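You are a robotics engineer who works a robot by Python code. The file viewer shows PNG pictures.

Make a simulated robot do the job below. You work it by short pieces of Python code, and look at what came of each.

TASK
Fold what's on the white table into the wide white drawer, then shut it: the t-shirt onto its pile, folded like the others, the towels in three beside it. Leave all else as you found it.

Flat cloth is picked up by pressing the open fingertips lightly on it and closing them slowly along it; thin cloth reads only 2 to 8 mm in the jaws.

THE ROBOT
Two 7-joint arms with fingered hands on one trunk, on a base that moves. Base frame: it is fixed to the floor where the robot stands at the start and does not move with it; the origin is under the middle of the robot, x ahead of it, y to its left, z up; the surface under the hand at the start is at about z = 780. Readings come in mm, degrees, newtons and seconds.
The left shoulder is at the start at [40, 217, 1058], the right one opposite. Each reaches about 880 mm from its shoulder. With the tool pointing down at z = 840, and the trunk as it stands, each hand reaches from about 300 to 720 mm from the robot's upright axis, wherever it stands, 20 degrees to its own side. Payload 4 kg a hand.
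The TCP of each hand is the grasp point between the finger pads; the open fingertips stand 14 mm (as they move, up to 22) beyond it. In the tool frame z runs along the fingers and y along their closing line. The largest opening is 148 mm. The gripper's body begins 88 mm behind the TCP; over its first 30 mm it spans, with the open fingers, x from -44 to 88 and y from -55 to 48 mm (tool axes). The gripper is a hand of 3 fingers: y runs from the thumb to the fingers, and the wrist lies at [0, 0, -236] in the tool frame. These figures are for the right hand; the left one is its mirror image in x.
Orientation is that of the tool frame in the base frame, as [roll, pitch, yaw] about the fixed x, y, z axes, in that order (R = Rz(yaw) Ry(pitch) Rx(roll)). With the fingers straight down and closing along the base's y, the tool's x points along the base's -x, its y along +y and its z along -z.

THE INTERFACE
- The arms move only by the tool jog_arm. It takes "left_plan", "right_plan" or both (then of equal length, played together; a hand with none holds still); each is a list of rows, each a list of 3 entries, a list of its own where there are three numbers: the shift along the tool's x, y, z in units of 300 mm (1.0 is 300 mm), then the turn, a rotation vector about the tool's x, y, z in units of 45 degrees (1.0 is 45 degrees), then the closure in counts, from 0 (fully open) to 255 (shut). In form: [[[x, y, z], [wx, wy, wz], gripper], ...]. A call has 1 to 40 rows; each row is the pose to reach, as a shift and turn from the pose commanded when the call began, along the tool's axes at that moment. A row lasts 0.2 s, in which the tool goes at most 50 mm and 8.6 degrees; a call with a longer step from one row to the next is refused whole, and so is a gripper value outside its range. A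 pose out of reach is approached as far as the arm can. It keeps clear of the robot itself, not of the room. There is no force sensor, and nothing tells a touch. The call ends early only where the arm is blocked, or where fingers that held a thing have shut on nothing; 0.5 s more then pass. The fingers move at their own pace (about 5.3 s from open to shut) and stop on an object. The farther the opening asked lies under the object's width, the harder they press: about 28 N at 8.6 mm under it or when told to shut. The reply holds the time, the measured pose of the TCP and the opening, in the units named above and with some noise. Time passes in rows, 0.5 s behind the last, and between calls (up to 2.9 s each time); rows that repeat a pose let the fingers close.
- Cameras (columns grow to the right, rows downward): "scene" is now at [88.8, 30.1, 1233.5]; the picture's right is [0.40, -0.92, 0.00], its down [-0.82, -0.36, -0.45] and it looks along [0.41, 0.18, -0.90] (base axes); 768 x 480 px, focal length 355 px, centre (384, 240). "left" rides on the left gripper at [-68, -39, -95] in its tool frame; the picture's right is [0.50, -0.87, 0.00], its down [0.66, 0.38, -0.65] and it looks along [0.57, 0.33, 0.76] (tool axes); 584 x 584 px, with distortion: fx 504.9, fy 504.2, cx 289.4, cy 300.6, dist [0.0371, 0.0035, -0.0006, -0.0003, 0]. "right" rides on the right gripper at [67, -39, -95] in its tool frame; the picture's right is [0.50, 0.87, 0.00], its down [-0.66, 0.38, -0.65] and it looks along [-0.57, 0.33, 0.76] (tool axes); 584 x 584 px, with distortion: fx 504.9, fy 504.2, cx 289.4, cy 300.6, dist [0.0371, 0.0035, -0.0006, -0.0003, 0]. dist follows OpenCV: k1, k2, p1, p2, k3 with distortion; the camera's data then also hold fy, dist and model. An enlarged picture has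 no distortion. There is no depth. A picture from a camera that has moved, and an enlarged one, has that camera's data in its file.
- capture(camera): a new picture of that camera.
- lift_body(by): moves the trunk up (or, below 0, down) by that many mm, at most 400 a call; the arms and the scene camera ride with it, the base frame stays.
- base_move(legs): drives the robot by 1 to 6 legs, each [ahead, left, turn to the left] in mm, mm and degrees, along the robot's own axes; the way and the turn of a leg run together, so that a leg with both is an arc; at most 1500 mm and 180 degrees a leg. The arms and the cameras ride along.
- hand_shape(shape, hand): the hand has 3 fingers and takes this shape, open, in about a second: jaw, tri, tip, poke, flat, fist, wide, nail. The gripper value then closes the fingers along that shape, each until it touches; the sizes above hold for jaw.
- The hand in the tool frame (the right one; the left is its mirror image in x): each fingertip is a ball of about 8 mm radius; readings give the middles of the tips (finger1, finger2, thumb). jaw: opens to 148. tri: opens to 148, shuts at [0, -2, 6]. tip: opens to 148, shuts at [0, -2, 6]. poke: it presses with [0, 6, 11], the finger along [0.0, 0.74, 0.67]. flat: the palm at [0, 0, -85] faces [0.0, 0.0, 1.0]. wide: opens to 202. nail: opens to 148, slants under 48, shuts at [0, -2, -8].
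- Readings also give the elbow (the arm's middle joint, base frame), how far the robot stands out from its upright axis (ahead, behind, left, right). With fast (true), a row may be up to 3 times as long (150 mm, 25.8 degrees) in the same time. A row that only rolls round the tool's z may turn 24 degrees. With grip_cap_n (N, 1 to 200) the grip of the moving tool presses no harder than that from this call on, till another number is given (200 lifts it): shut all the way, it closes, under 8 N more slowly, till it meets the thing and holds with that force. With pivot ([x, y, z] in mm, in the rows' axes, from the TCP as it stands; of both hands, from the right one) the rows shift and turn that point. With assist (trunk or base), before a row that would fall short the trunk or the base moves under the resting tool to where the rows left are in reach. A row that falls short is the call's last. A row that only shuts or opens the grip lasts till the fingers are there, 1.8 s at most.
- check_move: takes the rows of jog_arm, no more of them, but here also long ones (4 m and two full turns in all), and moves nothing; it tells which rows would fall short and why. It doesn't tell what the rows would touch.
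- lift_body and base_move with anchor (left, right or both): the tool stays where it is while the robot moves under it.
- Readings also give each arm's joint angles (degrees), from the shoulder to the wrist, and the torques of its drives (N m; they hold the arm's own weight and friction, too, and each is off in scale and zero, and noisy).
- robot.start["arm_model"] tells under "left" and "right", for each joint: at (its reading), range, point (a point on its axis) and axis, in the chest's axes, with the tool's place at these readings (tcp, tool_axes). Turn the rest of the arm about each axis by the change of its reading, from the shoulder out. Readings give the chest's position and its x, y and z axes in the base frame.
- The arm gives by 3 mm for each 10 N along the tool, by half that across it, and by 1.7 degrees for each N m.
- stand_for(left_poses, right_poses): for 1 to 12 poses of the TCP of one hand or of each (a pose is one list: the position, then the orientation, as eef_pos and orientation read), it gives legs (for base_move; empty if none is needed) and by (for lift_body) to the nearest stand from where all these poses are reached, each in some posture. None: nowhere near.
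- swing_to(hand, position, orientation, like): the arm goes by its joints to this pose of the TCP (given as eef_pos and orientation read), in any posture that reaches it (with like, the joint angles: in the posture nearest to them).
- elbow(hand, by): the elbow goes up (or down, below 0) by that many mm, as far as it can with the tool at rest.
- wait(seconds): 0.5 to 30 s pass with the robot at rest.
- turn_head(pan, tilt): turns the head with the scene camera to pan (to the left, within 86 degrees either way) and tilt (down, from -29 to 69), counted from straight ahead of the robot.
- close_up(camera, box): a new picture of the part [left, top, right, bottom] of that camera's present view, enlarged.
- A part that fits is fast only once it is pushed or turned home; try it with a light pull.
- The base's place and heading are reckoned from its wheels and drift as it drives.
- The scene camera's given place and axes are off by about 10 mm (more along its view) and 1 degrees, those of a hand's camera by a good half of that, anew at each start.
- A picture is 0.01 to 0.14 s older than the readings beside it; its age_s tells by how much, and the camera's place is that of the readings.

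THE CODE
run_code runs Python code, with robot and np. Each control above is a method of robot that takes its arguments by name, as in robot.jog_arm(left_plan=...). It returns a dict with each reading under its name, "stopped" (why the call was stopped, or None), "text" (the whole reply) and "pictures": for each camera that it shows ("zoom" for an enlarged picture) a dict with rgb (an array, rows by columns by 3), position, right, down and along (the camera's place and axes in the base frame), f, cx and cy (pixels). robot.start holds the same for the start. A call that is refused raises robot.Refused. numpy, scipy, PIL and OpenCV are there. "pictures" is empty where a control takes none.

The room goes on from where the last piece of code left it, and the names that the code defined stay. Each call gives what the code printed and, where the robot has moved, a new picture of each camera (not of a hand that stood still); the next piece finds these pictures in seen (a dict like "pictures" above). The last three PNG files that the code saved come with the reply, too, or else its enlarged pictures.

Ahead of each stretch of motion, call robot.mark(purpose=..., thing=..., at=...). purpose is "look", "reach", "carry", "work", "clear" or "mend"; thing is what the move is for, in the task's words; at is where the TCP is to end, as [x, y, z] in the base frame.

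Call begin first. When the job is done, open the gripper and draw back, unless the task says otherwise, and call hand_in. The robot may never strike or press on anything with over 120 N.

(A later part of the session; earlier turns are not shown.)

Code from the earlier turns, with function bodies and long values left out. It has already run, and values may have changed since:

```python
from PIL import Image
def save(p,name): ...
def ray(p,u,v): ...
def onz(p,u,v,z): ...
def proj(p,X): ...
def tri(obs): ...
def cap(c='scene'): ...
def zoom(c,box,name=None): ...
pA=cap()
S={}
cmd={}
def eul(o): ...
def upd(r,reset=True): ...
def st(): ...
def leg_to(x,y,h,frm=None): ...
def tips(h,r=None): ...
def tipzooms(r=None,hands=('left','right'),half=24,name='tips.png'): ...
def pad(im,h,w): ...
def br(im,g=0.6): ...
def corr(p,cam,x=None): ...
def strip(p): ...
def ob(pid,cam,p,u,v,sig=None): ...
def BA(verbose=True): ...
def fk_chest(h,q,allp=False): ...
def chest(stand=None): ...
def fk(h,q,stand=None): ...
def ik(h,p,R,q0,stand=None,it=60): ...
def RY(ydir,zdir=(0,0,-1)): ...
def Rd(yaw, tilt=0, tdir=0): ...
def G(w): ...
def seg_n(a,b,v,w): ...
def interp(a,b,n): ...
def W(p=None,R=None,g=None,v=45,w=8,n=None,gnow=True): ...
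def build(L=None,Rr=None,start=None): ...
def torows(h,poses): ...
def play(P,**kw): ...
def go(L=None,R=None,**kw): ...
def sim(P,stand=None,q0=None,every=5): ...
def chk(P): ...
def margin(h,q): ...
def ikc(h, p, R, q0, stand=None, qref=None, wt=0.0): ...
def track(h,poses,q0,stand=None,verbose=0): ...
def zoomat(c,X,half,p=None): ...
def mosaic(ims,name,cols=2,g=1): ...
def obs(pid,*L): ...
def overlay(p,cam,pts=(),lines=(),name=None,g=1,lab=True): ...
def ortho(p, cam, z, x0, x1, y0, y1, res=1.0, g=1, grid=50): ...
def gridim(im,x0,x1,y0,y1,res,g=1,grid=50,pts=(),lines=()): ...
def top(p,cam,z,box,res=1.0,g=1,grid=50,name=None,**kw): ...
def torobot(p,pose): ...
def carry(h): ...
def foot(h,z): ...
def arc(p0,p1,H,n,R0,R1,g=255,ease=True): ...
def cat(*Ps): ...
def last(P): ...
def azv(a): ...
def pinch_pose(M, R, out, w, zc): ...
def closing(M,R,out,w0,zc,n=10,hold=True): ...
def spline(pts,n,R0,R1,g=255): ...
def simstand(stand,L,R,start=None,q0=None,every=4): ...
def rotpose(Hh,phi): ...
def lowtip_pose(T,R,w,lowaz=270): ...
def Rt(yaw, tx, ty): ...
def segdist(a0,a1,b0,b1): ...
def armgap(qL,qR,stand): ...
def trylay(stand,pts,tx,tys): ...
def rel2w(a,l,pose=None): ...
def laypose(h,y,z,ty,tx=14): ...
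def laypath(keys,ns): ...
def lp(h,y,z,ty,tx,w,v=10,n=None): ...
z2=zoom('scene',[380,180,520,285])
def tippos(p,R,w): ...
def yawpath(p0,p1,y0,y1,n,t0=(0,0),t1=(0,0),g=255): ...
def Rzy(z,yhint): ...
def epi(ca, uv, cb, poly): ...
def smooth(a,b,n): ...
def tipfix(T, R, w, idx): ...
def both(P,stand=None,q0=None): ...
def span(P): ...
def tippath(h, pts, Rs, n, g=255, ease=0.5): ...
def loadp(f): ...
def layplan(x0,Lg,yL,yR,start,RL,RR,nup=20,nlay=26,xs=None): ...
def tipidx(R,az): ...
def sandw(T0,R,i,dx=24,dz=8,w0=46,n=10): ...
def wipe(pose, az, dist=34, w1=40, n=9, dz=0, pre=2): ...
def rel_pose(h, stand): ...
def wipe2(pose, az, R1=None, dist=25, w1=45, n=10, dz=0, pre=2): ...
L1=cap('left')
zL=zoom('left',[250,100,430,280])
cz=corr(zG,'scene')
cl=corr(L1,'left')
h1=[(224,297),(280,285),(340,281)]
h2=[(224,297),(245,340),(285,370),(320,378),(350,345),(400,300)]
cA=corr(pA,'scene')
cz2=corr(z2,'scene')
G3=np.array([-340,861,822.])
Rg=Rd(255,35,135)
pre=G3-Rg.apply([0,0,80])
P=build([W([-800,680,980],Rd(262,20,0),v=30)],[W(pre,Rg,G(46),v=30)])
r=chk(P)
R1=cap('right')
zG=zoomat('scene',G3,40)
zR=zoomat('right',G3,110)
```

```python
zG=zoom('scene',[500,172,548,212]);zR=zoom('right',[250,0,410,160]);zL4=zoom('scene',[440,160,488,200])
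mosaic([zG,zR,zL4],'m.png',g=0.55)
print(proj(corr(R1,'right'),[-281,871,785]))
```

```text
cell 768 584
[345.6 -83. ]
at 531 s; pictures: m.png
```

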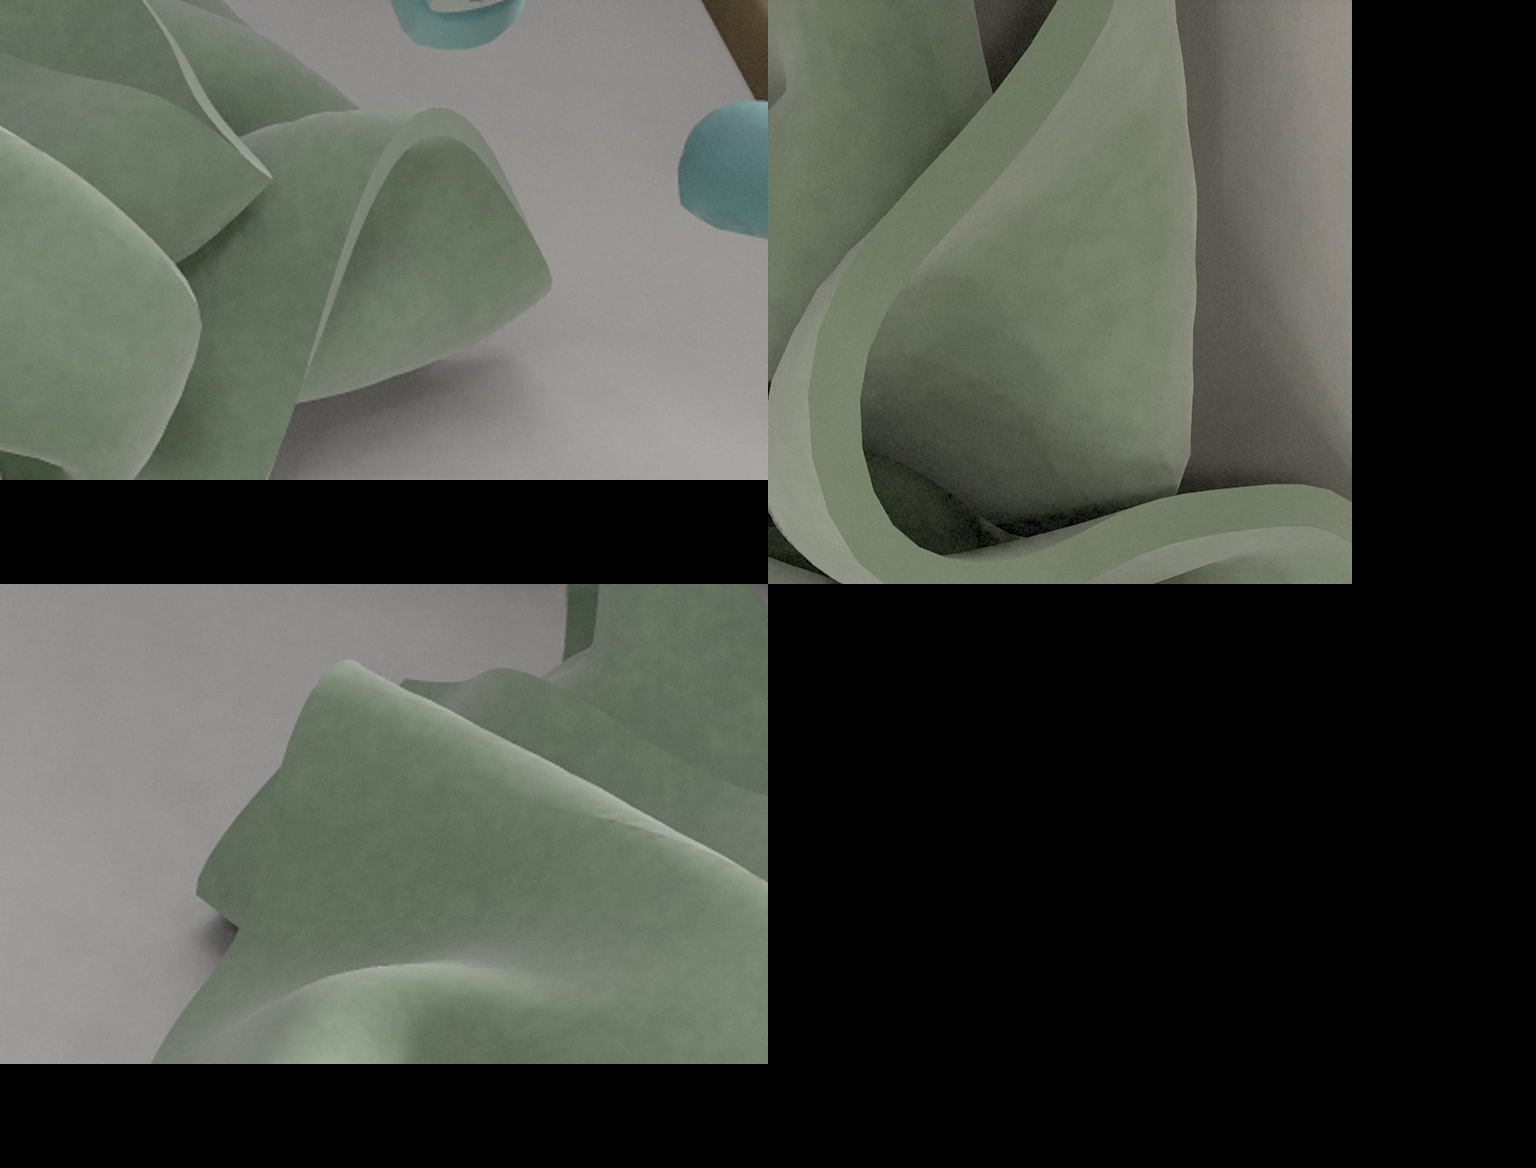

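```python
Rg=Rd(345);MG=np.array([-484,795.]);pg=pinch_pose(MG,Rg,165,42,788.5)
robot.mark(purpose='reach',thing='green towel',at=pg.round().tolist())
P={'right':tippath('right',[(-400,810,905),(-485,797,875),pg+[0,0,36]],[(1,Rg)],16,G(42))};both(P);r=chk(P)
if 'every row' in r['text']: play(P)
R1=cap('right');T=tippos(pg,Rg,42);zG=zoomat('scene',[-470,800,790],35)
mosaic([overlay(zG,'scene',pts=T,g=0.7),overlay(R1,'right',pts=T,g=0.6)],'m.png')
```

```text
right err 0 margin 39 [95, 16, -96, 71, -117, 105, -56] | 
every row is in reach
right fingertips at the last pose, as now bent (base frame): [[-477.0, 821.0, 831.0], [-490.0, 768.0, 831.0], [-528.0, 806.0, 831.0]]
right: at [-498.6  798.7  836.8] err [-0.4 -0.1  0.3] 0.1deg width 41.1 q [96.0, 17.0, -97.0, 73.0, -116.0, 105.0, -55.0]
cell 768 584
at 535 s; pictures: scene, right, m.png
```

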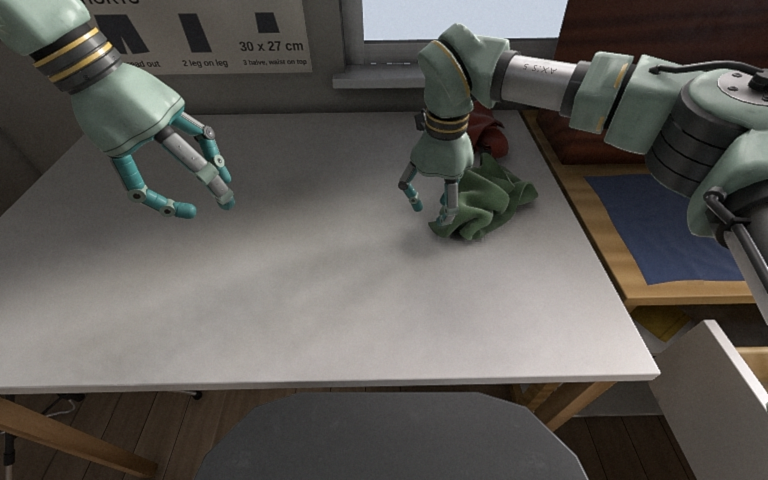

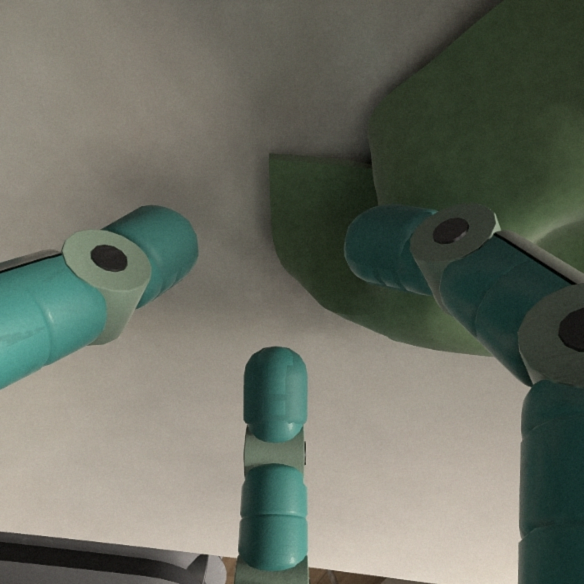

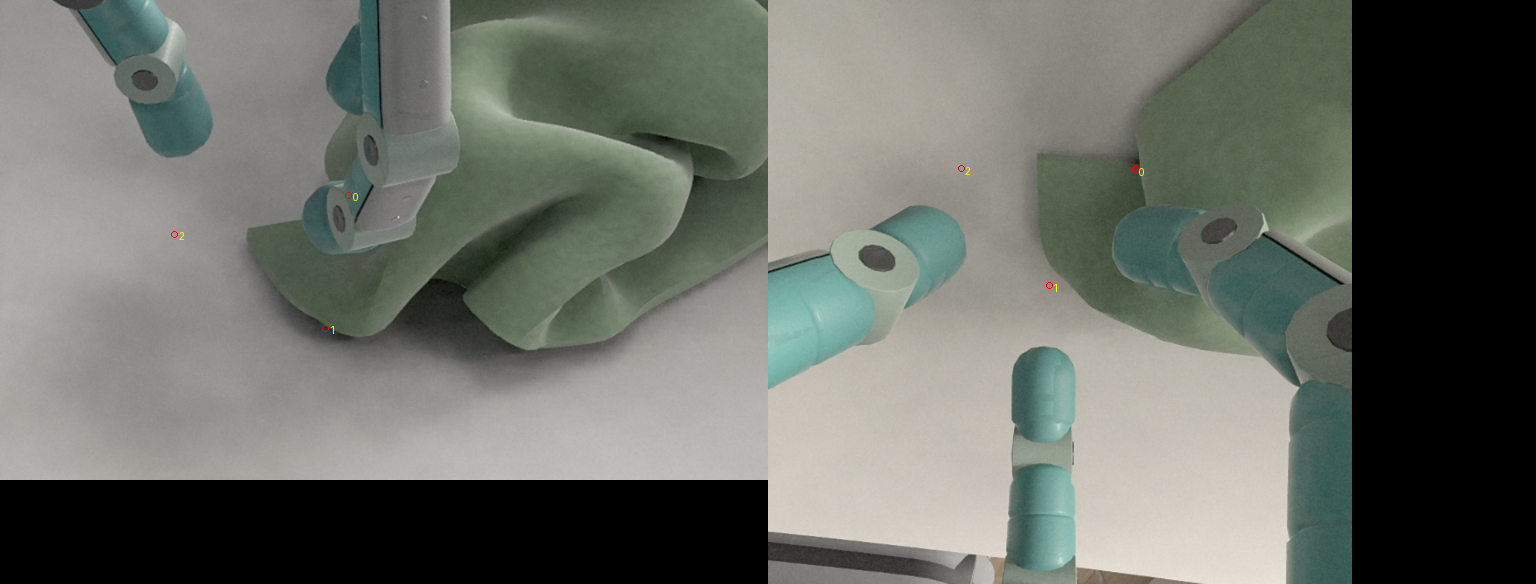

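```python
MG=np.array([-486,790.]);pg=pinch_pose(MG,Rg,165,42,788.5)
P=build(None,[W(pg+[0,0,10],v=14),W(pg,v=6)]);P['right']+=closing(MG,Rg,165,42,788.5,9);P['right']+=[P['right'][-1]]
play(P,grip_cap_n=18)
robot.mark(purpose='carry',thing='green towel',at=[-620,720,1330])
go(None,[W(cmd['right'][0]+[4,0,60],v=14)])
zG=zoomat('scene',[-470,800,820],45);Image.fromarray(br(zG['rgb'],0.7)).save('a.png')
```

```text
right: at [-490.9  790.6  796.5] err [-0.8 -0.5  2. ] 0.2deg width 8.5 q [92.0, 19.0, -97.0, 76.0, -118.0, 101.0, -51.0]
STOPPED: stopped in row 5 (right hand): the held thing left the tool; the commanded pose is now the measured one
right: at [-485.9  791.1  854.9] err [0.2 0.  0.4] 0.1deg width 0.0 q [98.0, 19.0, -97.0, 76.0, -115.0, 106.0, -54.0]
t: 540.3
left_eef_pos: [-802.6, 679.5, 980.0]
left_orientation: [-177.0, -19.7, -8.7]
left_width: 50.0
left_shape: jaw
left_fingertips: [[-27.5, 15.4, 5.7], [29.2, 16.3, 6.1], [0.0, -33.4, 6.3]]
left_joint angles: [118.2, 54.4, -100.9, 106.9, -88.9, 96.7, 16.5]
left_joint torques: [9.59, -3.87, 5.53, -2.13, 0.12, -0.04, -0.02]
left_elbow: [-1088.0, 490.0, 1161.0]
right_eef_pos: [-485.9, 791.1, 854.9]
right_orientation: [-180.0, 0.1, 75.1]
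right_width: 0.0
right_shape: jaw
right_fingertips: [[7.0, 3.7, 7.5], [-7.1, 3.4, 6.8], [0.8, -6.3, 6.5]]
right_joint angles: [98.3, 19.4, -97.2, 76.4, -115.
STOPPED: stopped in row 5 (right hand): the held thing left the tool; the commanded pose is now the measured one
at 540 s; pictures: scene, right, a.png
```

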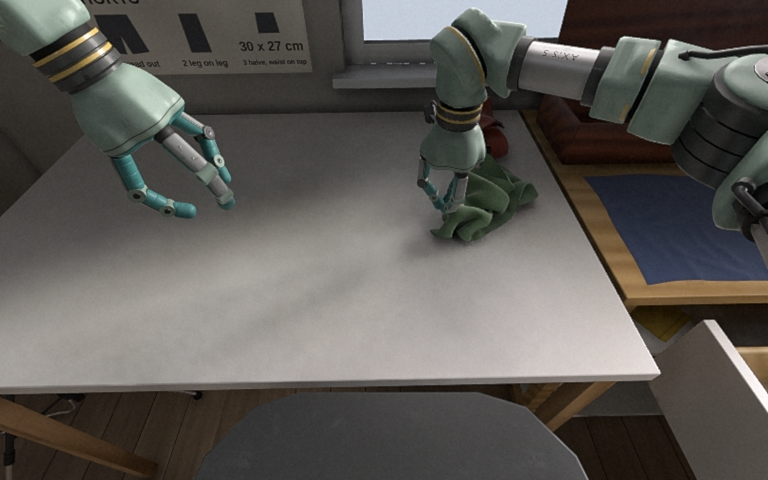

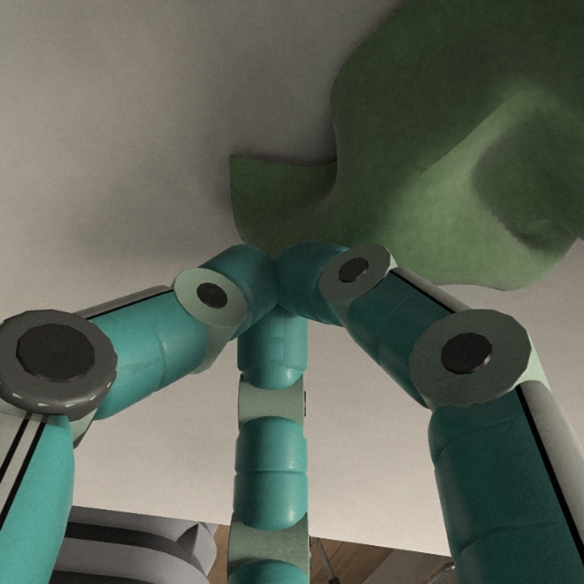

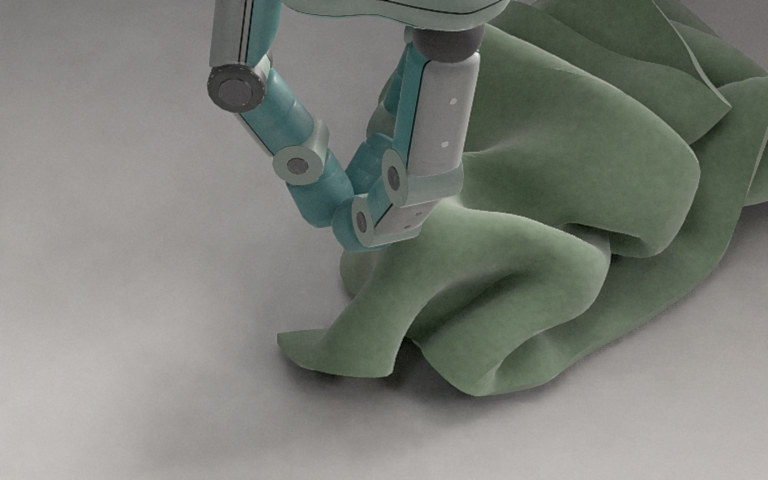

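```python
R1=cap('right');zG=zoomat('scene',[-478,785,790],22);zR=zoom('right',[190,100,390,300]);mosaic([zG,zR],'m.png',g=0.55)
```

```text
cell 768 584
at 540 s; pictures: m.png
```

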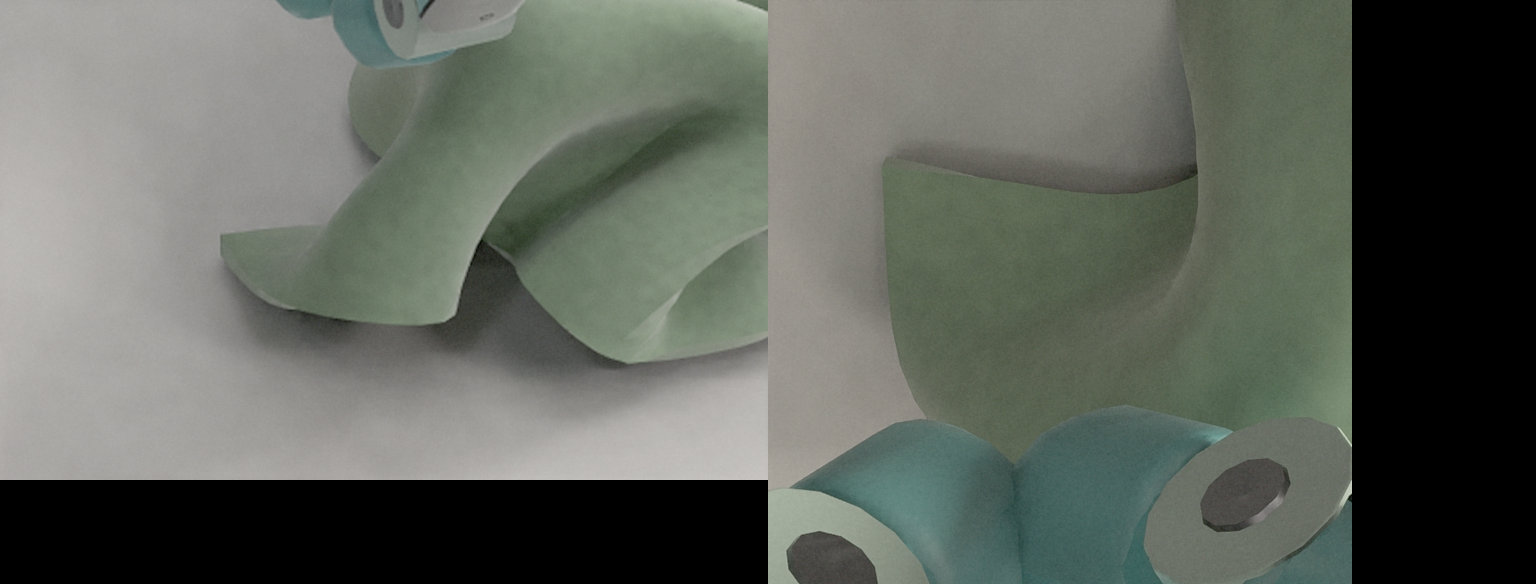

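```python
cz=corr(zG,'scene');cr=corr(zR,'right')
print('corner',tri([(cz,221,236),(cr,116,166)]))
for uv in [(220,178),(330,193)]: print('hem1',epi(cr,uv,cz,[(221,236),(270,229),(328,226)]))
for uv in [(120,260),(128,350),(155,415)]: print('hem2',epi(cr,uv,cz,[(221,236),(250,280),(290,305),(350,319),(440,324),(457,315)]))
for uv in [(455,315),(350,319),(290,307)]: print(uv,[onz(cz,*uv,z).round() for z in(783,790,800)])
mosaic([top(zG,'scene',785,(-540,-420,740,860),0.25,grid=20,g=0.6),top(zR,'right',785,(-540,-420,740,860),0.25,grid=20,g=0.6)],'m.png')
```

```text
corner (array([-504.4,  793.8,  783.4]), [0.2, 0.2])
hem1 (array([-492.5,  795.6,  783.4]), np.float64(1.8675321542567724))
hem1 (array([-479.4,  796.6,  782.1]), np.float64(35.40809937467194))
hem2 (array([-501.8,  783.4,  785.9]), np.float64(0.9104837022441051))
hem2 (array([-498.6,  774.2,  790.4]), np.float64(2.416103823400963))
hem2 (array([-493.7,  767.4,  792.8]), np.float64(1.5720467926204116))
(455, 315) [array([-467.,  774.,  783.]), array([-469.,  768.,  790.]), array([-472.,  759.,  800.])]
(350, 319) [array([-485.,  774.,  783.]), array([-487.,  768.,  790.]), array([-489.,  759.,  800.])]
(290, 307) [array([-495.,  777.,  783.]), array([-496.,  771.,  790.]), array([-498.,  762.,  800.])]
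cell 480 480
at 540 s; pictures: m.png
```

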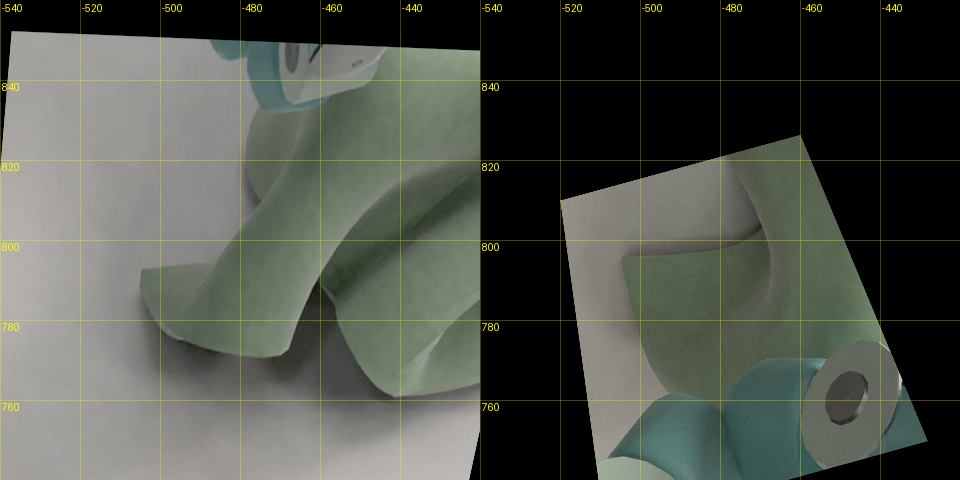

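```python
upd(dict(S))
Rg=Rd(342,14,102);iG=tipidx(Rg,282)
T0=np.array([-480,747,789.3]);T1=np.array([-487,777,789.3]);pg=tipfix(T0,Rg,44,iG);print(tippos(pg,Rg,44))
robot.mark(purpose='mend',thing='green towel',at=pg.round().tolist())
P=build(None,[W(pg+[0,0,42],Rg,G(44),n=7),W(pg,v=9)])
n=10
for k in range(1,n+1):
    t=k/n;w=44*(1-t);P['right'].append((tipfix(T0+(T1-T0)*min(1,t*1.3)+[0,0,6*max(0,t-0.6)/0.4],Rg,min(44,w+5),iG),Rg,G(w)))
P['right']+=[P['right'][-1]]*2
both(P);r=chk(P)
if 'every row' in r['text']:
    play(P,grip_cap_n=22)
    zG=zoomat('scene',[-478,785,800],30);mosaic([zG,cap('right')],'m.png',g=0.6)
```

```text
STOPPED: stopped in row 5 (right hand): the held thing left the tool; the commanded pose is now the measured one
[[-463.4  795.9  800.4]
 [-480.   747.   789.3]
 [-515.1  784.9  800.4]]
right err 0 margin 35 [92, 26, -96, 94, -127, 91, -31] | 
every row is in reach
right fingertips at the last pose, as now bent (base frame): [[-483.0, 793.0, 799.0], [-487.0, 780.0, 795.0], [-495.0, 789.0, 798.0]]
right: at [-488.9  785.6  803.8] err [ 0.  -0.4  0. ] 0.2deg width 18.5 q [91.0, 26.0, -95.0, 95.0, -129.0, 92.0, -31.0]
cell 768 584
at 545 s; pictures: scene, right, m.png
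```

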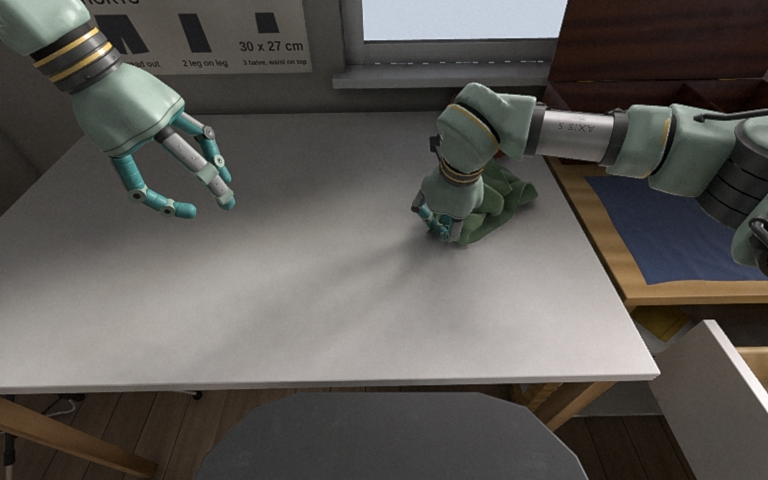

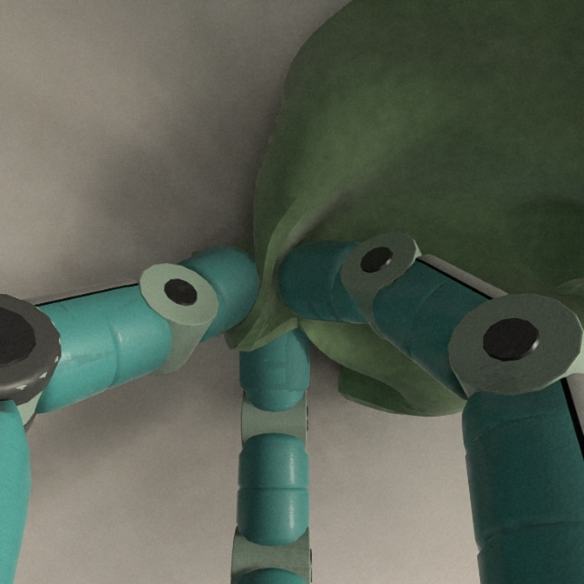

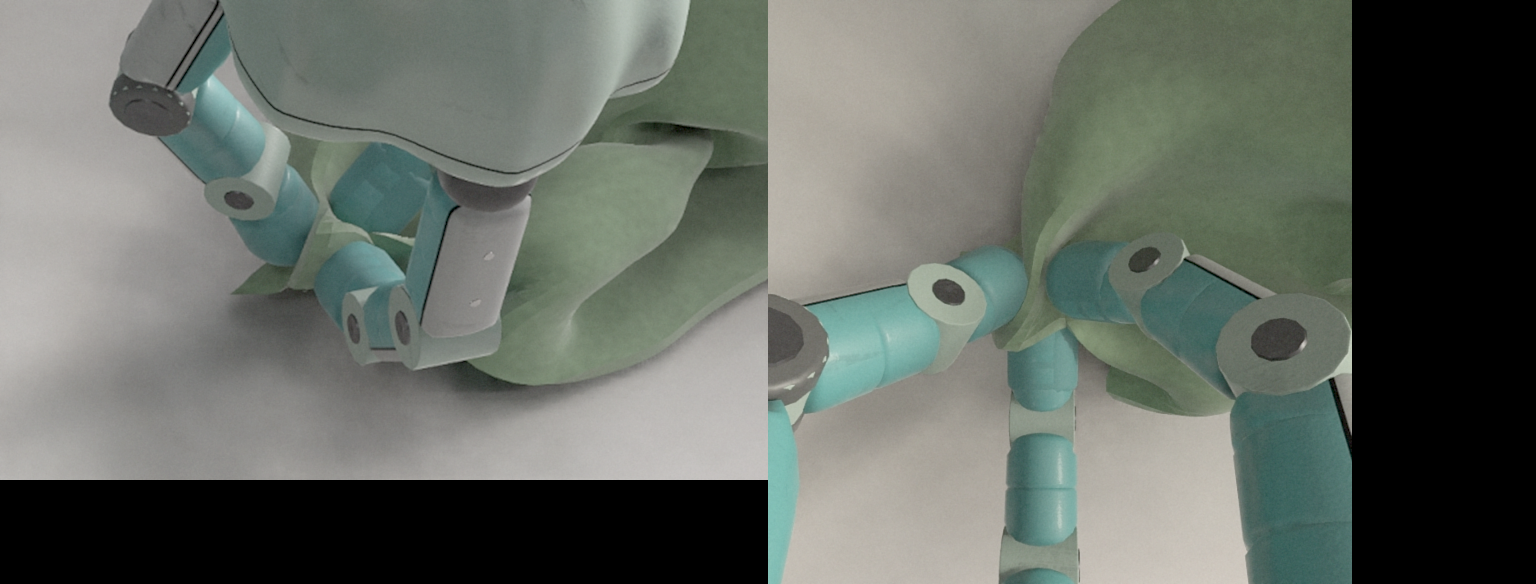

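```python
robot.mark(purpose='carry',thing='green towel',at=[-660,600,1325])
upd(robot.lift_body(by=200))
P={'right':tippath('right',[(-490,785,1160),(-530,755,1318)],[(1,Rd(320,5,90))],11)};both(P);r=chk(P)
if 'every row' in r['text']:
    r=play(P)
    if not r.get('stopped'):
        upd(robot.base_move(legs=[leg_to(-700,55,90)]));robot.wait(seconds=2);print(S['robot x, y, heading'],S['right_eef_pos'],S['right_width'])
```

```text
right err 0 margin 32 [126, 9, -97, 60, -110, 130, -47] | 
every row is in reach
right fingertips at the last pose, as now bent (base frame): [[-518.0, 759.0, 1323.0], [-530.0, 745.0, 1322.0], [-537.0, 761.0, 1323.0]]
right: at [-528.6  753.8 1325.3] err [ 1.4 -0.7  1.3] 0.2deg width 18.1 q [127.0, 10.0, -97.0, 62.0, -108.0, 130.0, -46.0]
[-696.4, 49.8, 90.2] [-645.1, 583.9, 1327.4] 18.1
at 556 s; pictures: scene, right, left
```

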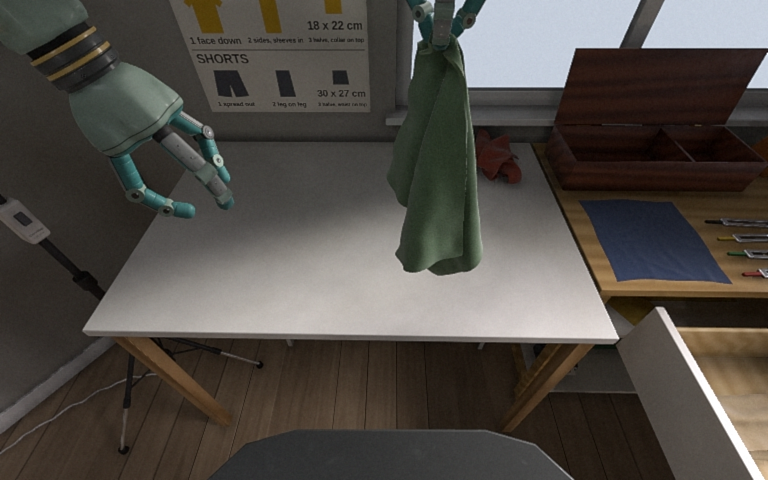

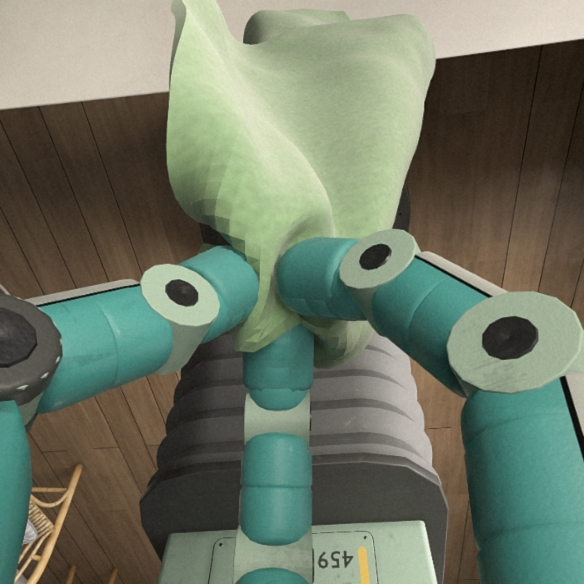

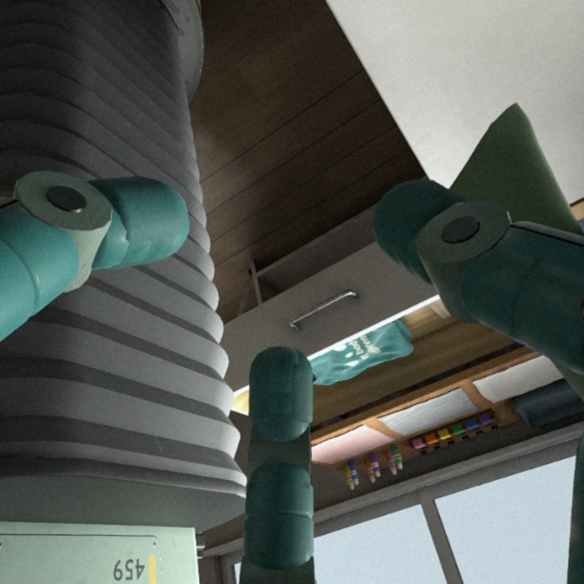

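```python
zA=zoom('scene',[330,20,538,150]);zB=zoom('scene',[330,150,538,280]);mosaic([zA,zB],'m.png',cols=1,g=0.6)
```

```text
cell 768 480
at 559 s; pictures: m.png
```

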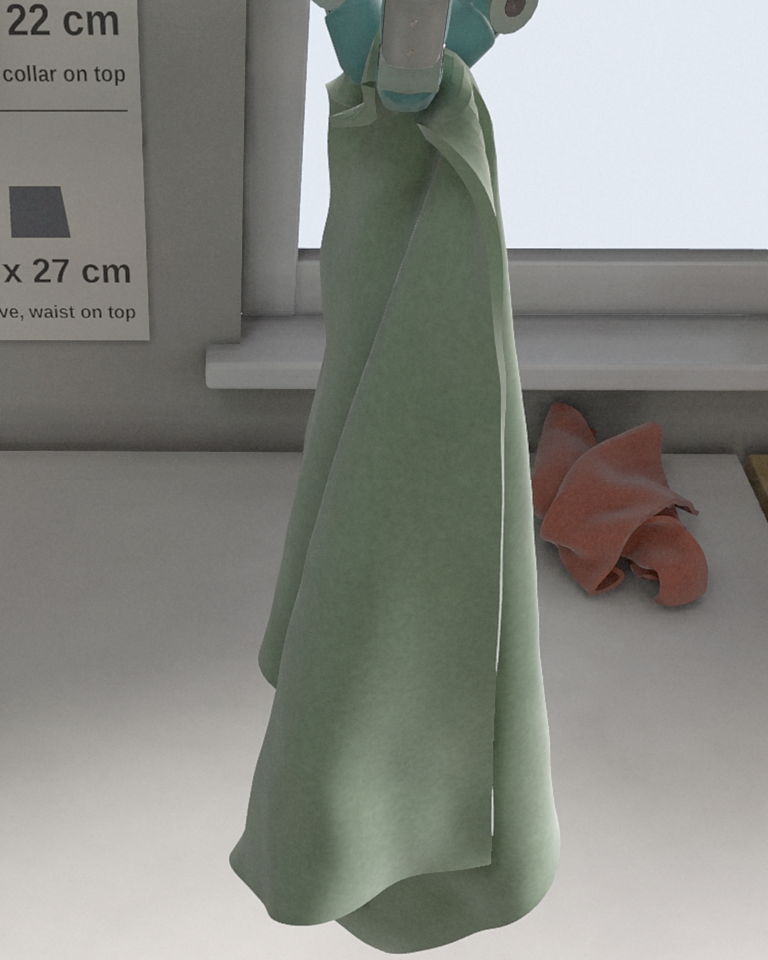

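```python
RL=Rd(270,50,0)
robot.mark(purpose='reach',thing='green towel, second corner',at=[-700,620,1040])
P=build([W([-810,640,1085],RL,G(50),v=25,w=6)],None);both(P);r=chk(P)
if 'every row' in r['text']: play(P)
L1=cap('left');R1=cap('right');Image.fromarray(br(L1['rgb'],0.55)).save('a.png')
```

```text
left err 0 margin 41 [88, 39, -89, 73, -67, 75, 1] | 
every row is in reach
left fingertips at the last pose, as now bent (base frame): [[-820.0, 626.0, 1059.0], [-784.0, 625.0, 1102.0], [-802.0, 675.0, 1080.0]]
left: at [-807.   643.2 1083.5] err [ 3.   3.2 -1.5] 0.3deg width 50.0 q [88.0, 39.0, -88.0, 75.0, -69.0, 75.0, 4.0]
at 563 s; pictures: scene, left, a.png
```

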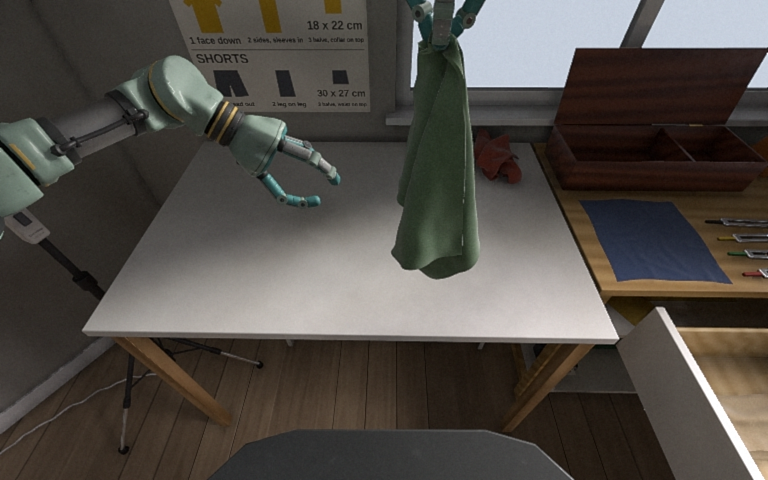

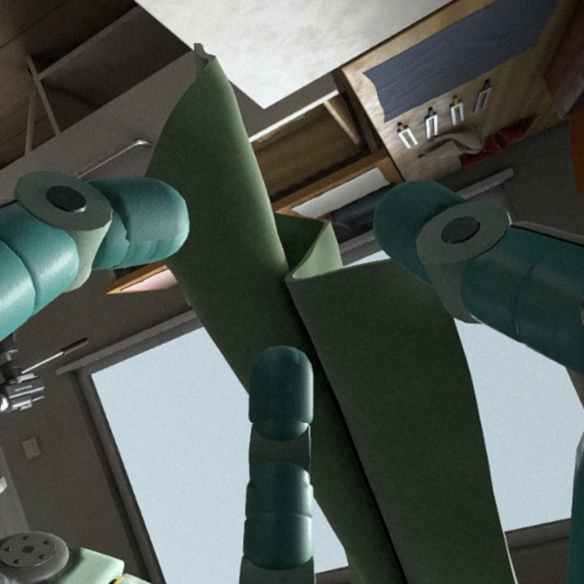

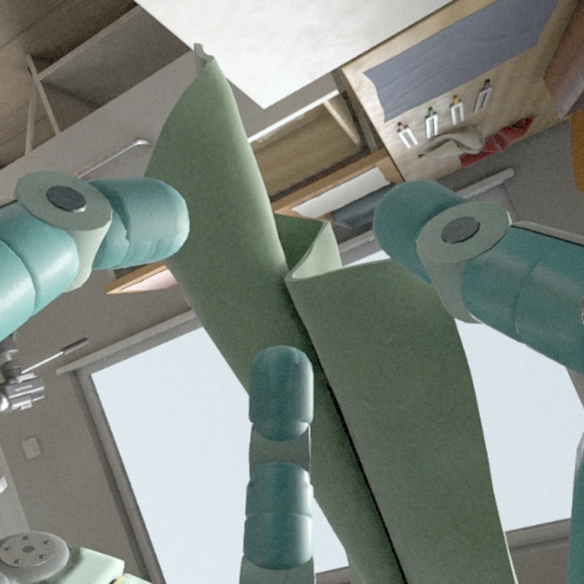

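```python
upd(dict(S))
p0,R0=cmd['right'];T=p0+R0.apply([0,0,6])
n=14;rows=[]
for k in range(1,n+1):
    t=k/n;s=0.3*t+0.7*(1-np.cos(np.pi*t))/2;R=Rd(322+78*s,5,90);rows.append((T+[25*s,0,0]-R.apply([0,0,6]),R,255))
P={'right':rows};r=chk(P)
if 'every row' in r['text']:
    play(P);robot.wait(seconds=6)
    zB=zoom('scene',[320,130,528,260]);L1=cap('left');mosaic([zB,L1],'m.png',g=0.6)
```

```text
every row is in reach
right fingertips at the last pose, as now bent (base frame): [[-623.0, 598.0, 1324.0], [-609.0, 585.0, 1324.0], [-627.0, 580.0, 1323.0]]
right: at [-619.6  586.7 1326.3] err [-0.9  0.   0.3] 0.2deg width 17.0 q [130.0, 13.0, -104.0, 64.0, -101.0, 125.0, -124.0]
cell 768 584
at 573 s; pictures: scene, right, m.png
```

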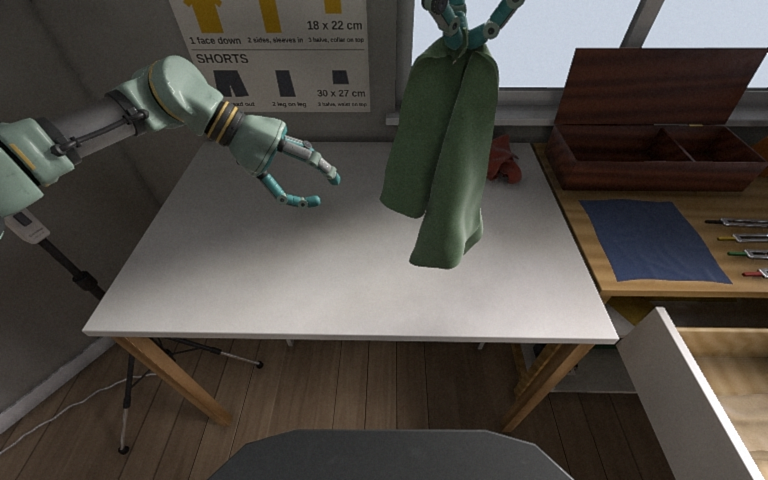

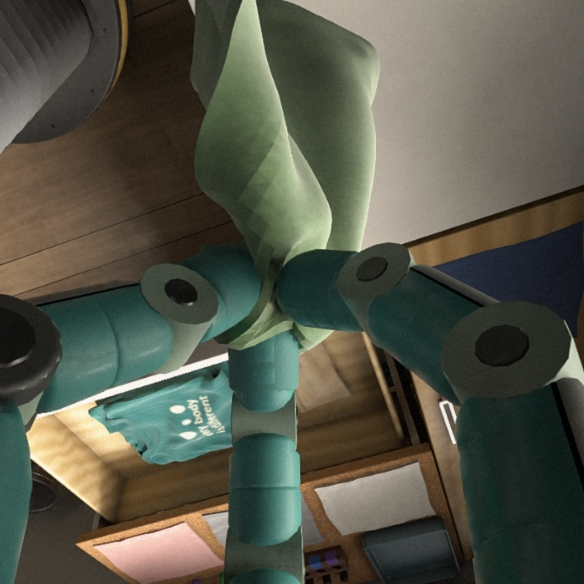

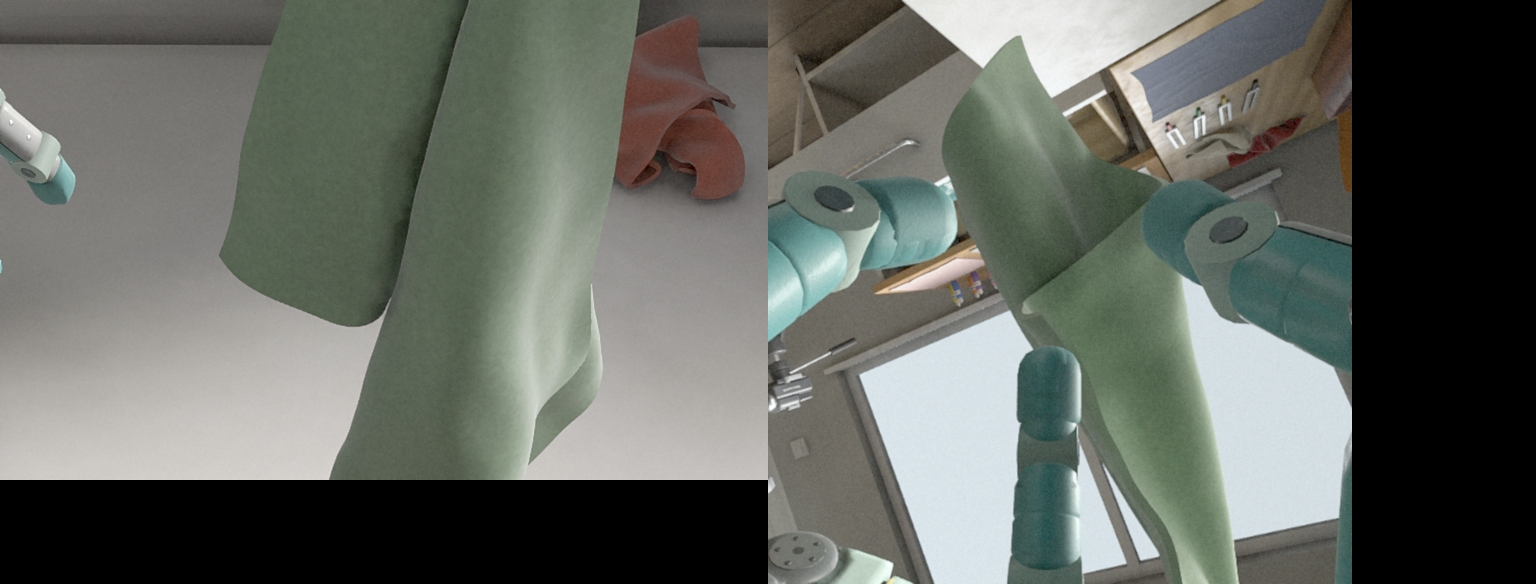

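```python
zL=zoom('left',[220,120,500,400]);zR=zoom('right',[150,0,430,280]);zA=zoom('scene',[340,20,548,150]);mosaic([zL,zR,zA],'m.png',g=0.7)
```

```text
cell 768 584
at 573 s; pictures: m.png
```

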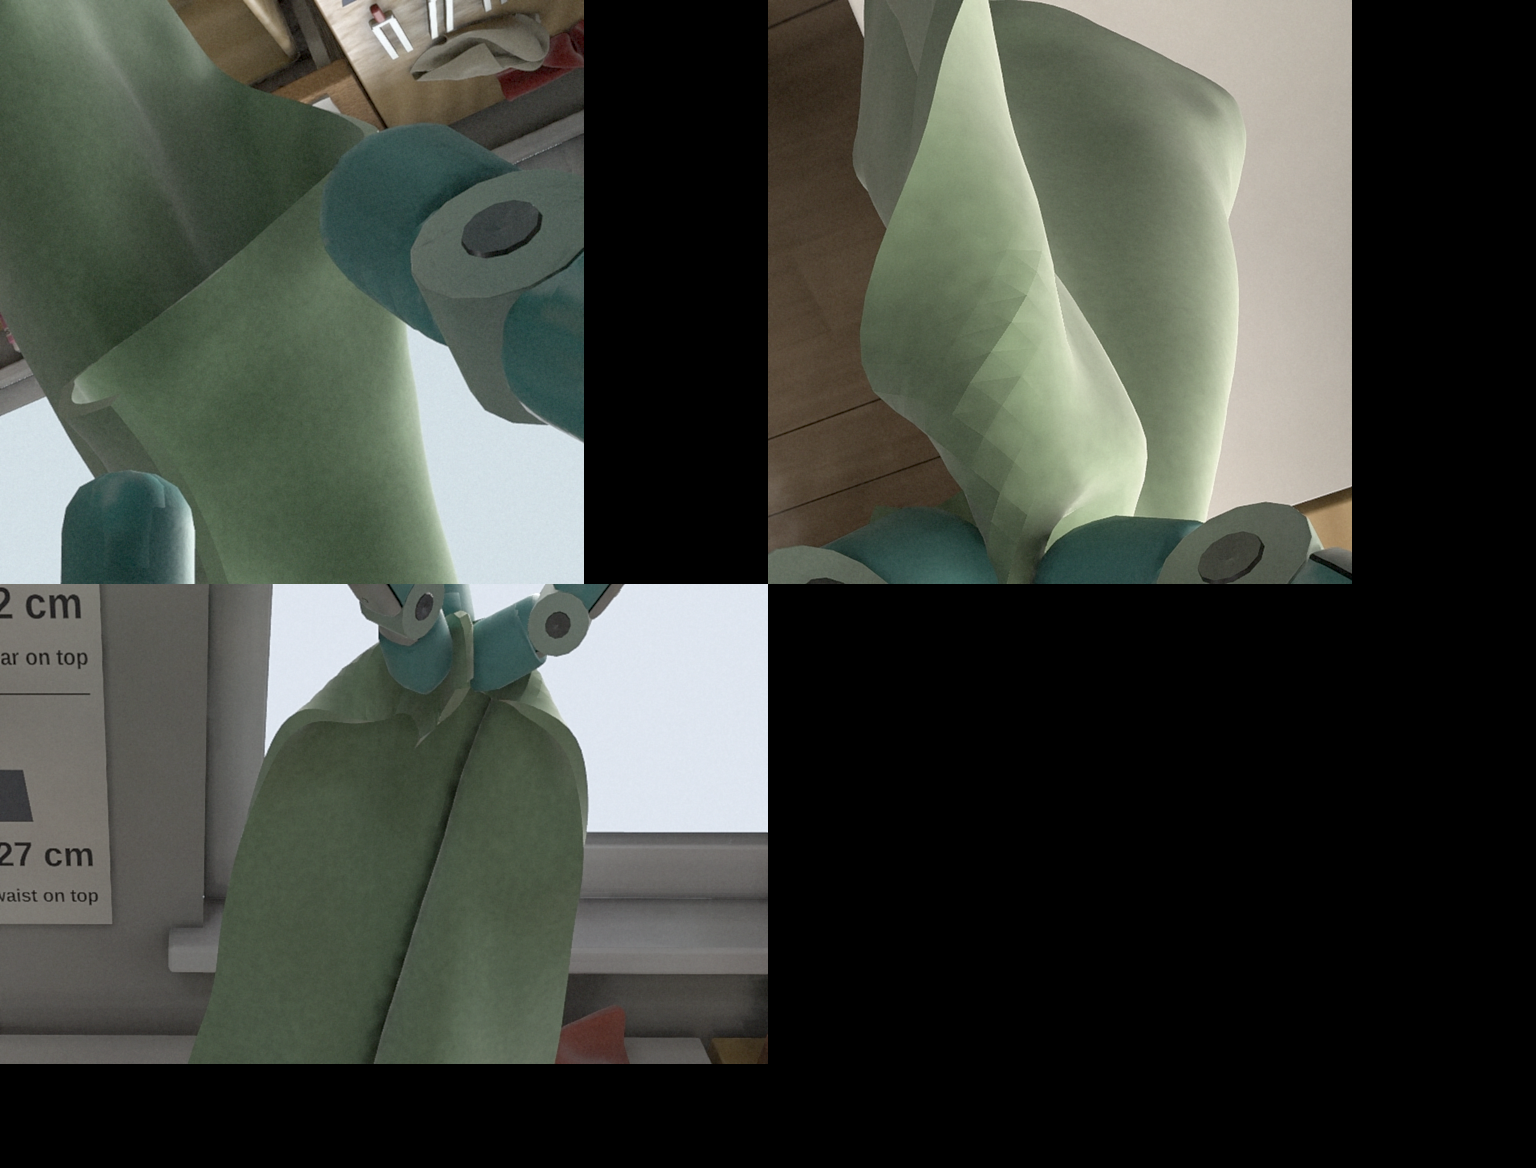

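```python
zB=zoom('scene',[330,150,474,240]);zL=zoom('left',[220,180,440,400]);mosaic([zB,zL],'m.png',g=0.6)
```

```text
cell 768 584
at 573 s; pictures: m.png
```

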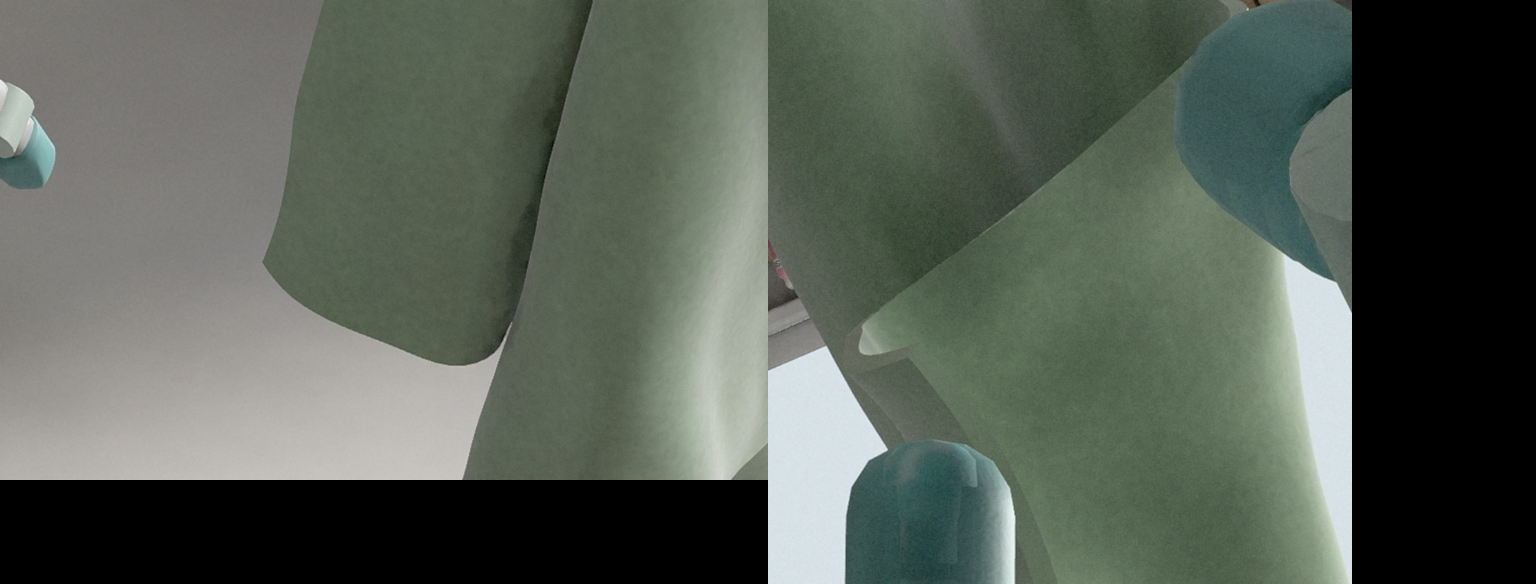

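```python
cz=corr(zB,'scene');cl=corr(zL,'left')
Cc,res=tri([(cz,263,262),(cl,143,352)]);print(Cc,res,np.linalg.norm(Cc-cmd['right'][0]))
side=[(263,262),(283,205),(295,110),(323,0)];bot=[(263,262),(290,297),(350,328),(440,364),(490,360),(510,325)]
for uv in [(185,410),(240,500),(275,584)]: print('side',epi(cl,uv,cz,side))
for uv in [(85,345),(110,310),(170,266),(240,212),(330,135),(420,60)]: print('bot',epi(cl,uv,cz,bot))
```

```text
[-712.4  603.8 1081.3] [1.0, 1.0] 262.5205936550107
side (array([-708. ,  606.1, 1093.8]), np.float64(1.0763785055675077))
side (array([-704.9,  608.2, 1111.7]), np.float64(0.8185683809148901))
side (array([-703.7,  608. , 1127.3]), np.float64(0.8524808633882189))
bot (array([-702.7,  591. , 1076.4]), np.float64(0.1122574804094426))
bot (array([-706.1,  599.3, 1072.7]), np.float64(0.16427755497206573))
bot (array([-639.8,  590.3, 1063. ]), np.float64(0.058685639912530965))
bot (array([-634.8,  608.7, 1057.8]), np.float64(20.489620781111444))
bot (array([-710.3,  647.5, 1061.4]), np.float64(47.65222324433354))
bot (array([-709.6,  665.1, 1056.4]), np.float64(70.5588637903133))
at 573 s; pictures: none, as the robot has not moved
```

```python
upd(dict(S))
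RL=Rd(266,56,-4);Gp=np.array([-691,598,1092.])
pg=Gp-RL.apply([0,0,6])+[0,-5,0]
robot.mark(purpose='reach',thing='green towel, second corner',at=pg.round().tolist())
P=build([W(pg-RL.apply([0,0,55]),RL,G(52),v=18),W(pg,v=13)],None)
P['left']+=[(pg+[0,4*t,0],RL,G(52*(1-t))) for t in np.linspace(0,1,10)[1:]]
P['left']+=[P['left'][-1]]*3
both(P);r=chk(P)
if 'every row' in r['text']:
    play(P,grip_cap_n=22);mosaic([zoom('scene',[320,130,500,242]),cap('left')],'m.png',g=0.6)
```

```text
left err 0 margin 56 [84, 33, -85, 85, -67, 62, 15] | 
every row is in reach
left fingertips at the last pose, as now bent (base frame): [[-708.0, 581.0, 1069.0], [-676.0, 577.0, 1117.0], [-689.0, 629.0, 1093.0]]
left: at [-695.4  596.2 1096. ] err [ 0.6 -1.1  0.6] 0.1deg width 17.8 q [86.0, 34.0, -87.0, 87.0, -66.0, 61.0, 17.0]
cell 768 584
at 580 s; pictures: scene, left, m.png
```

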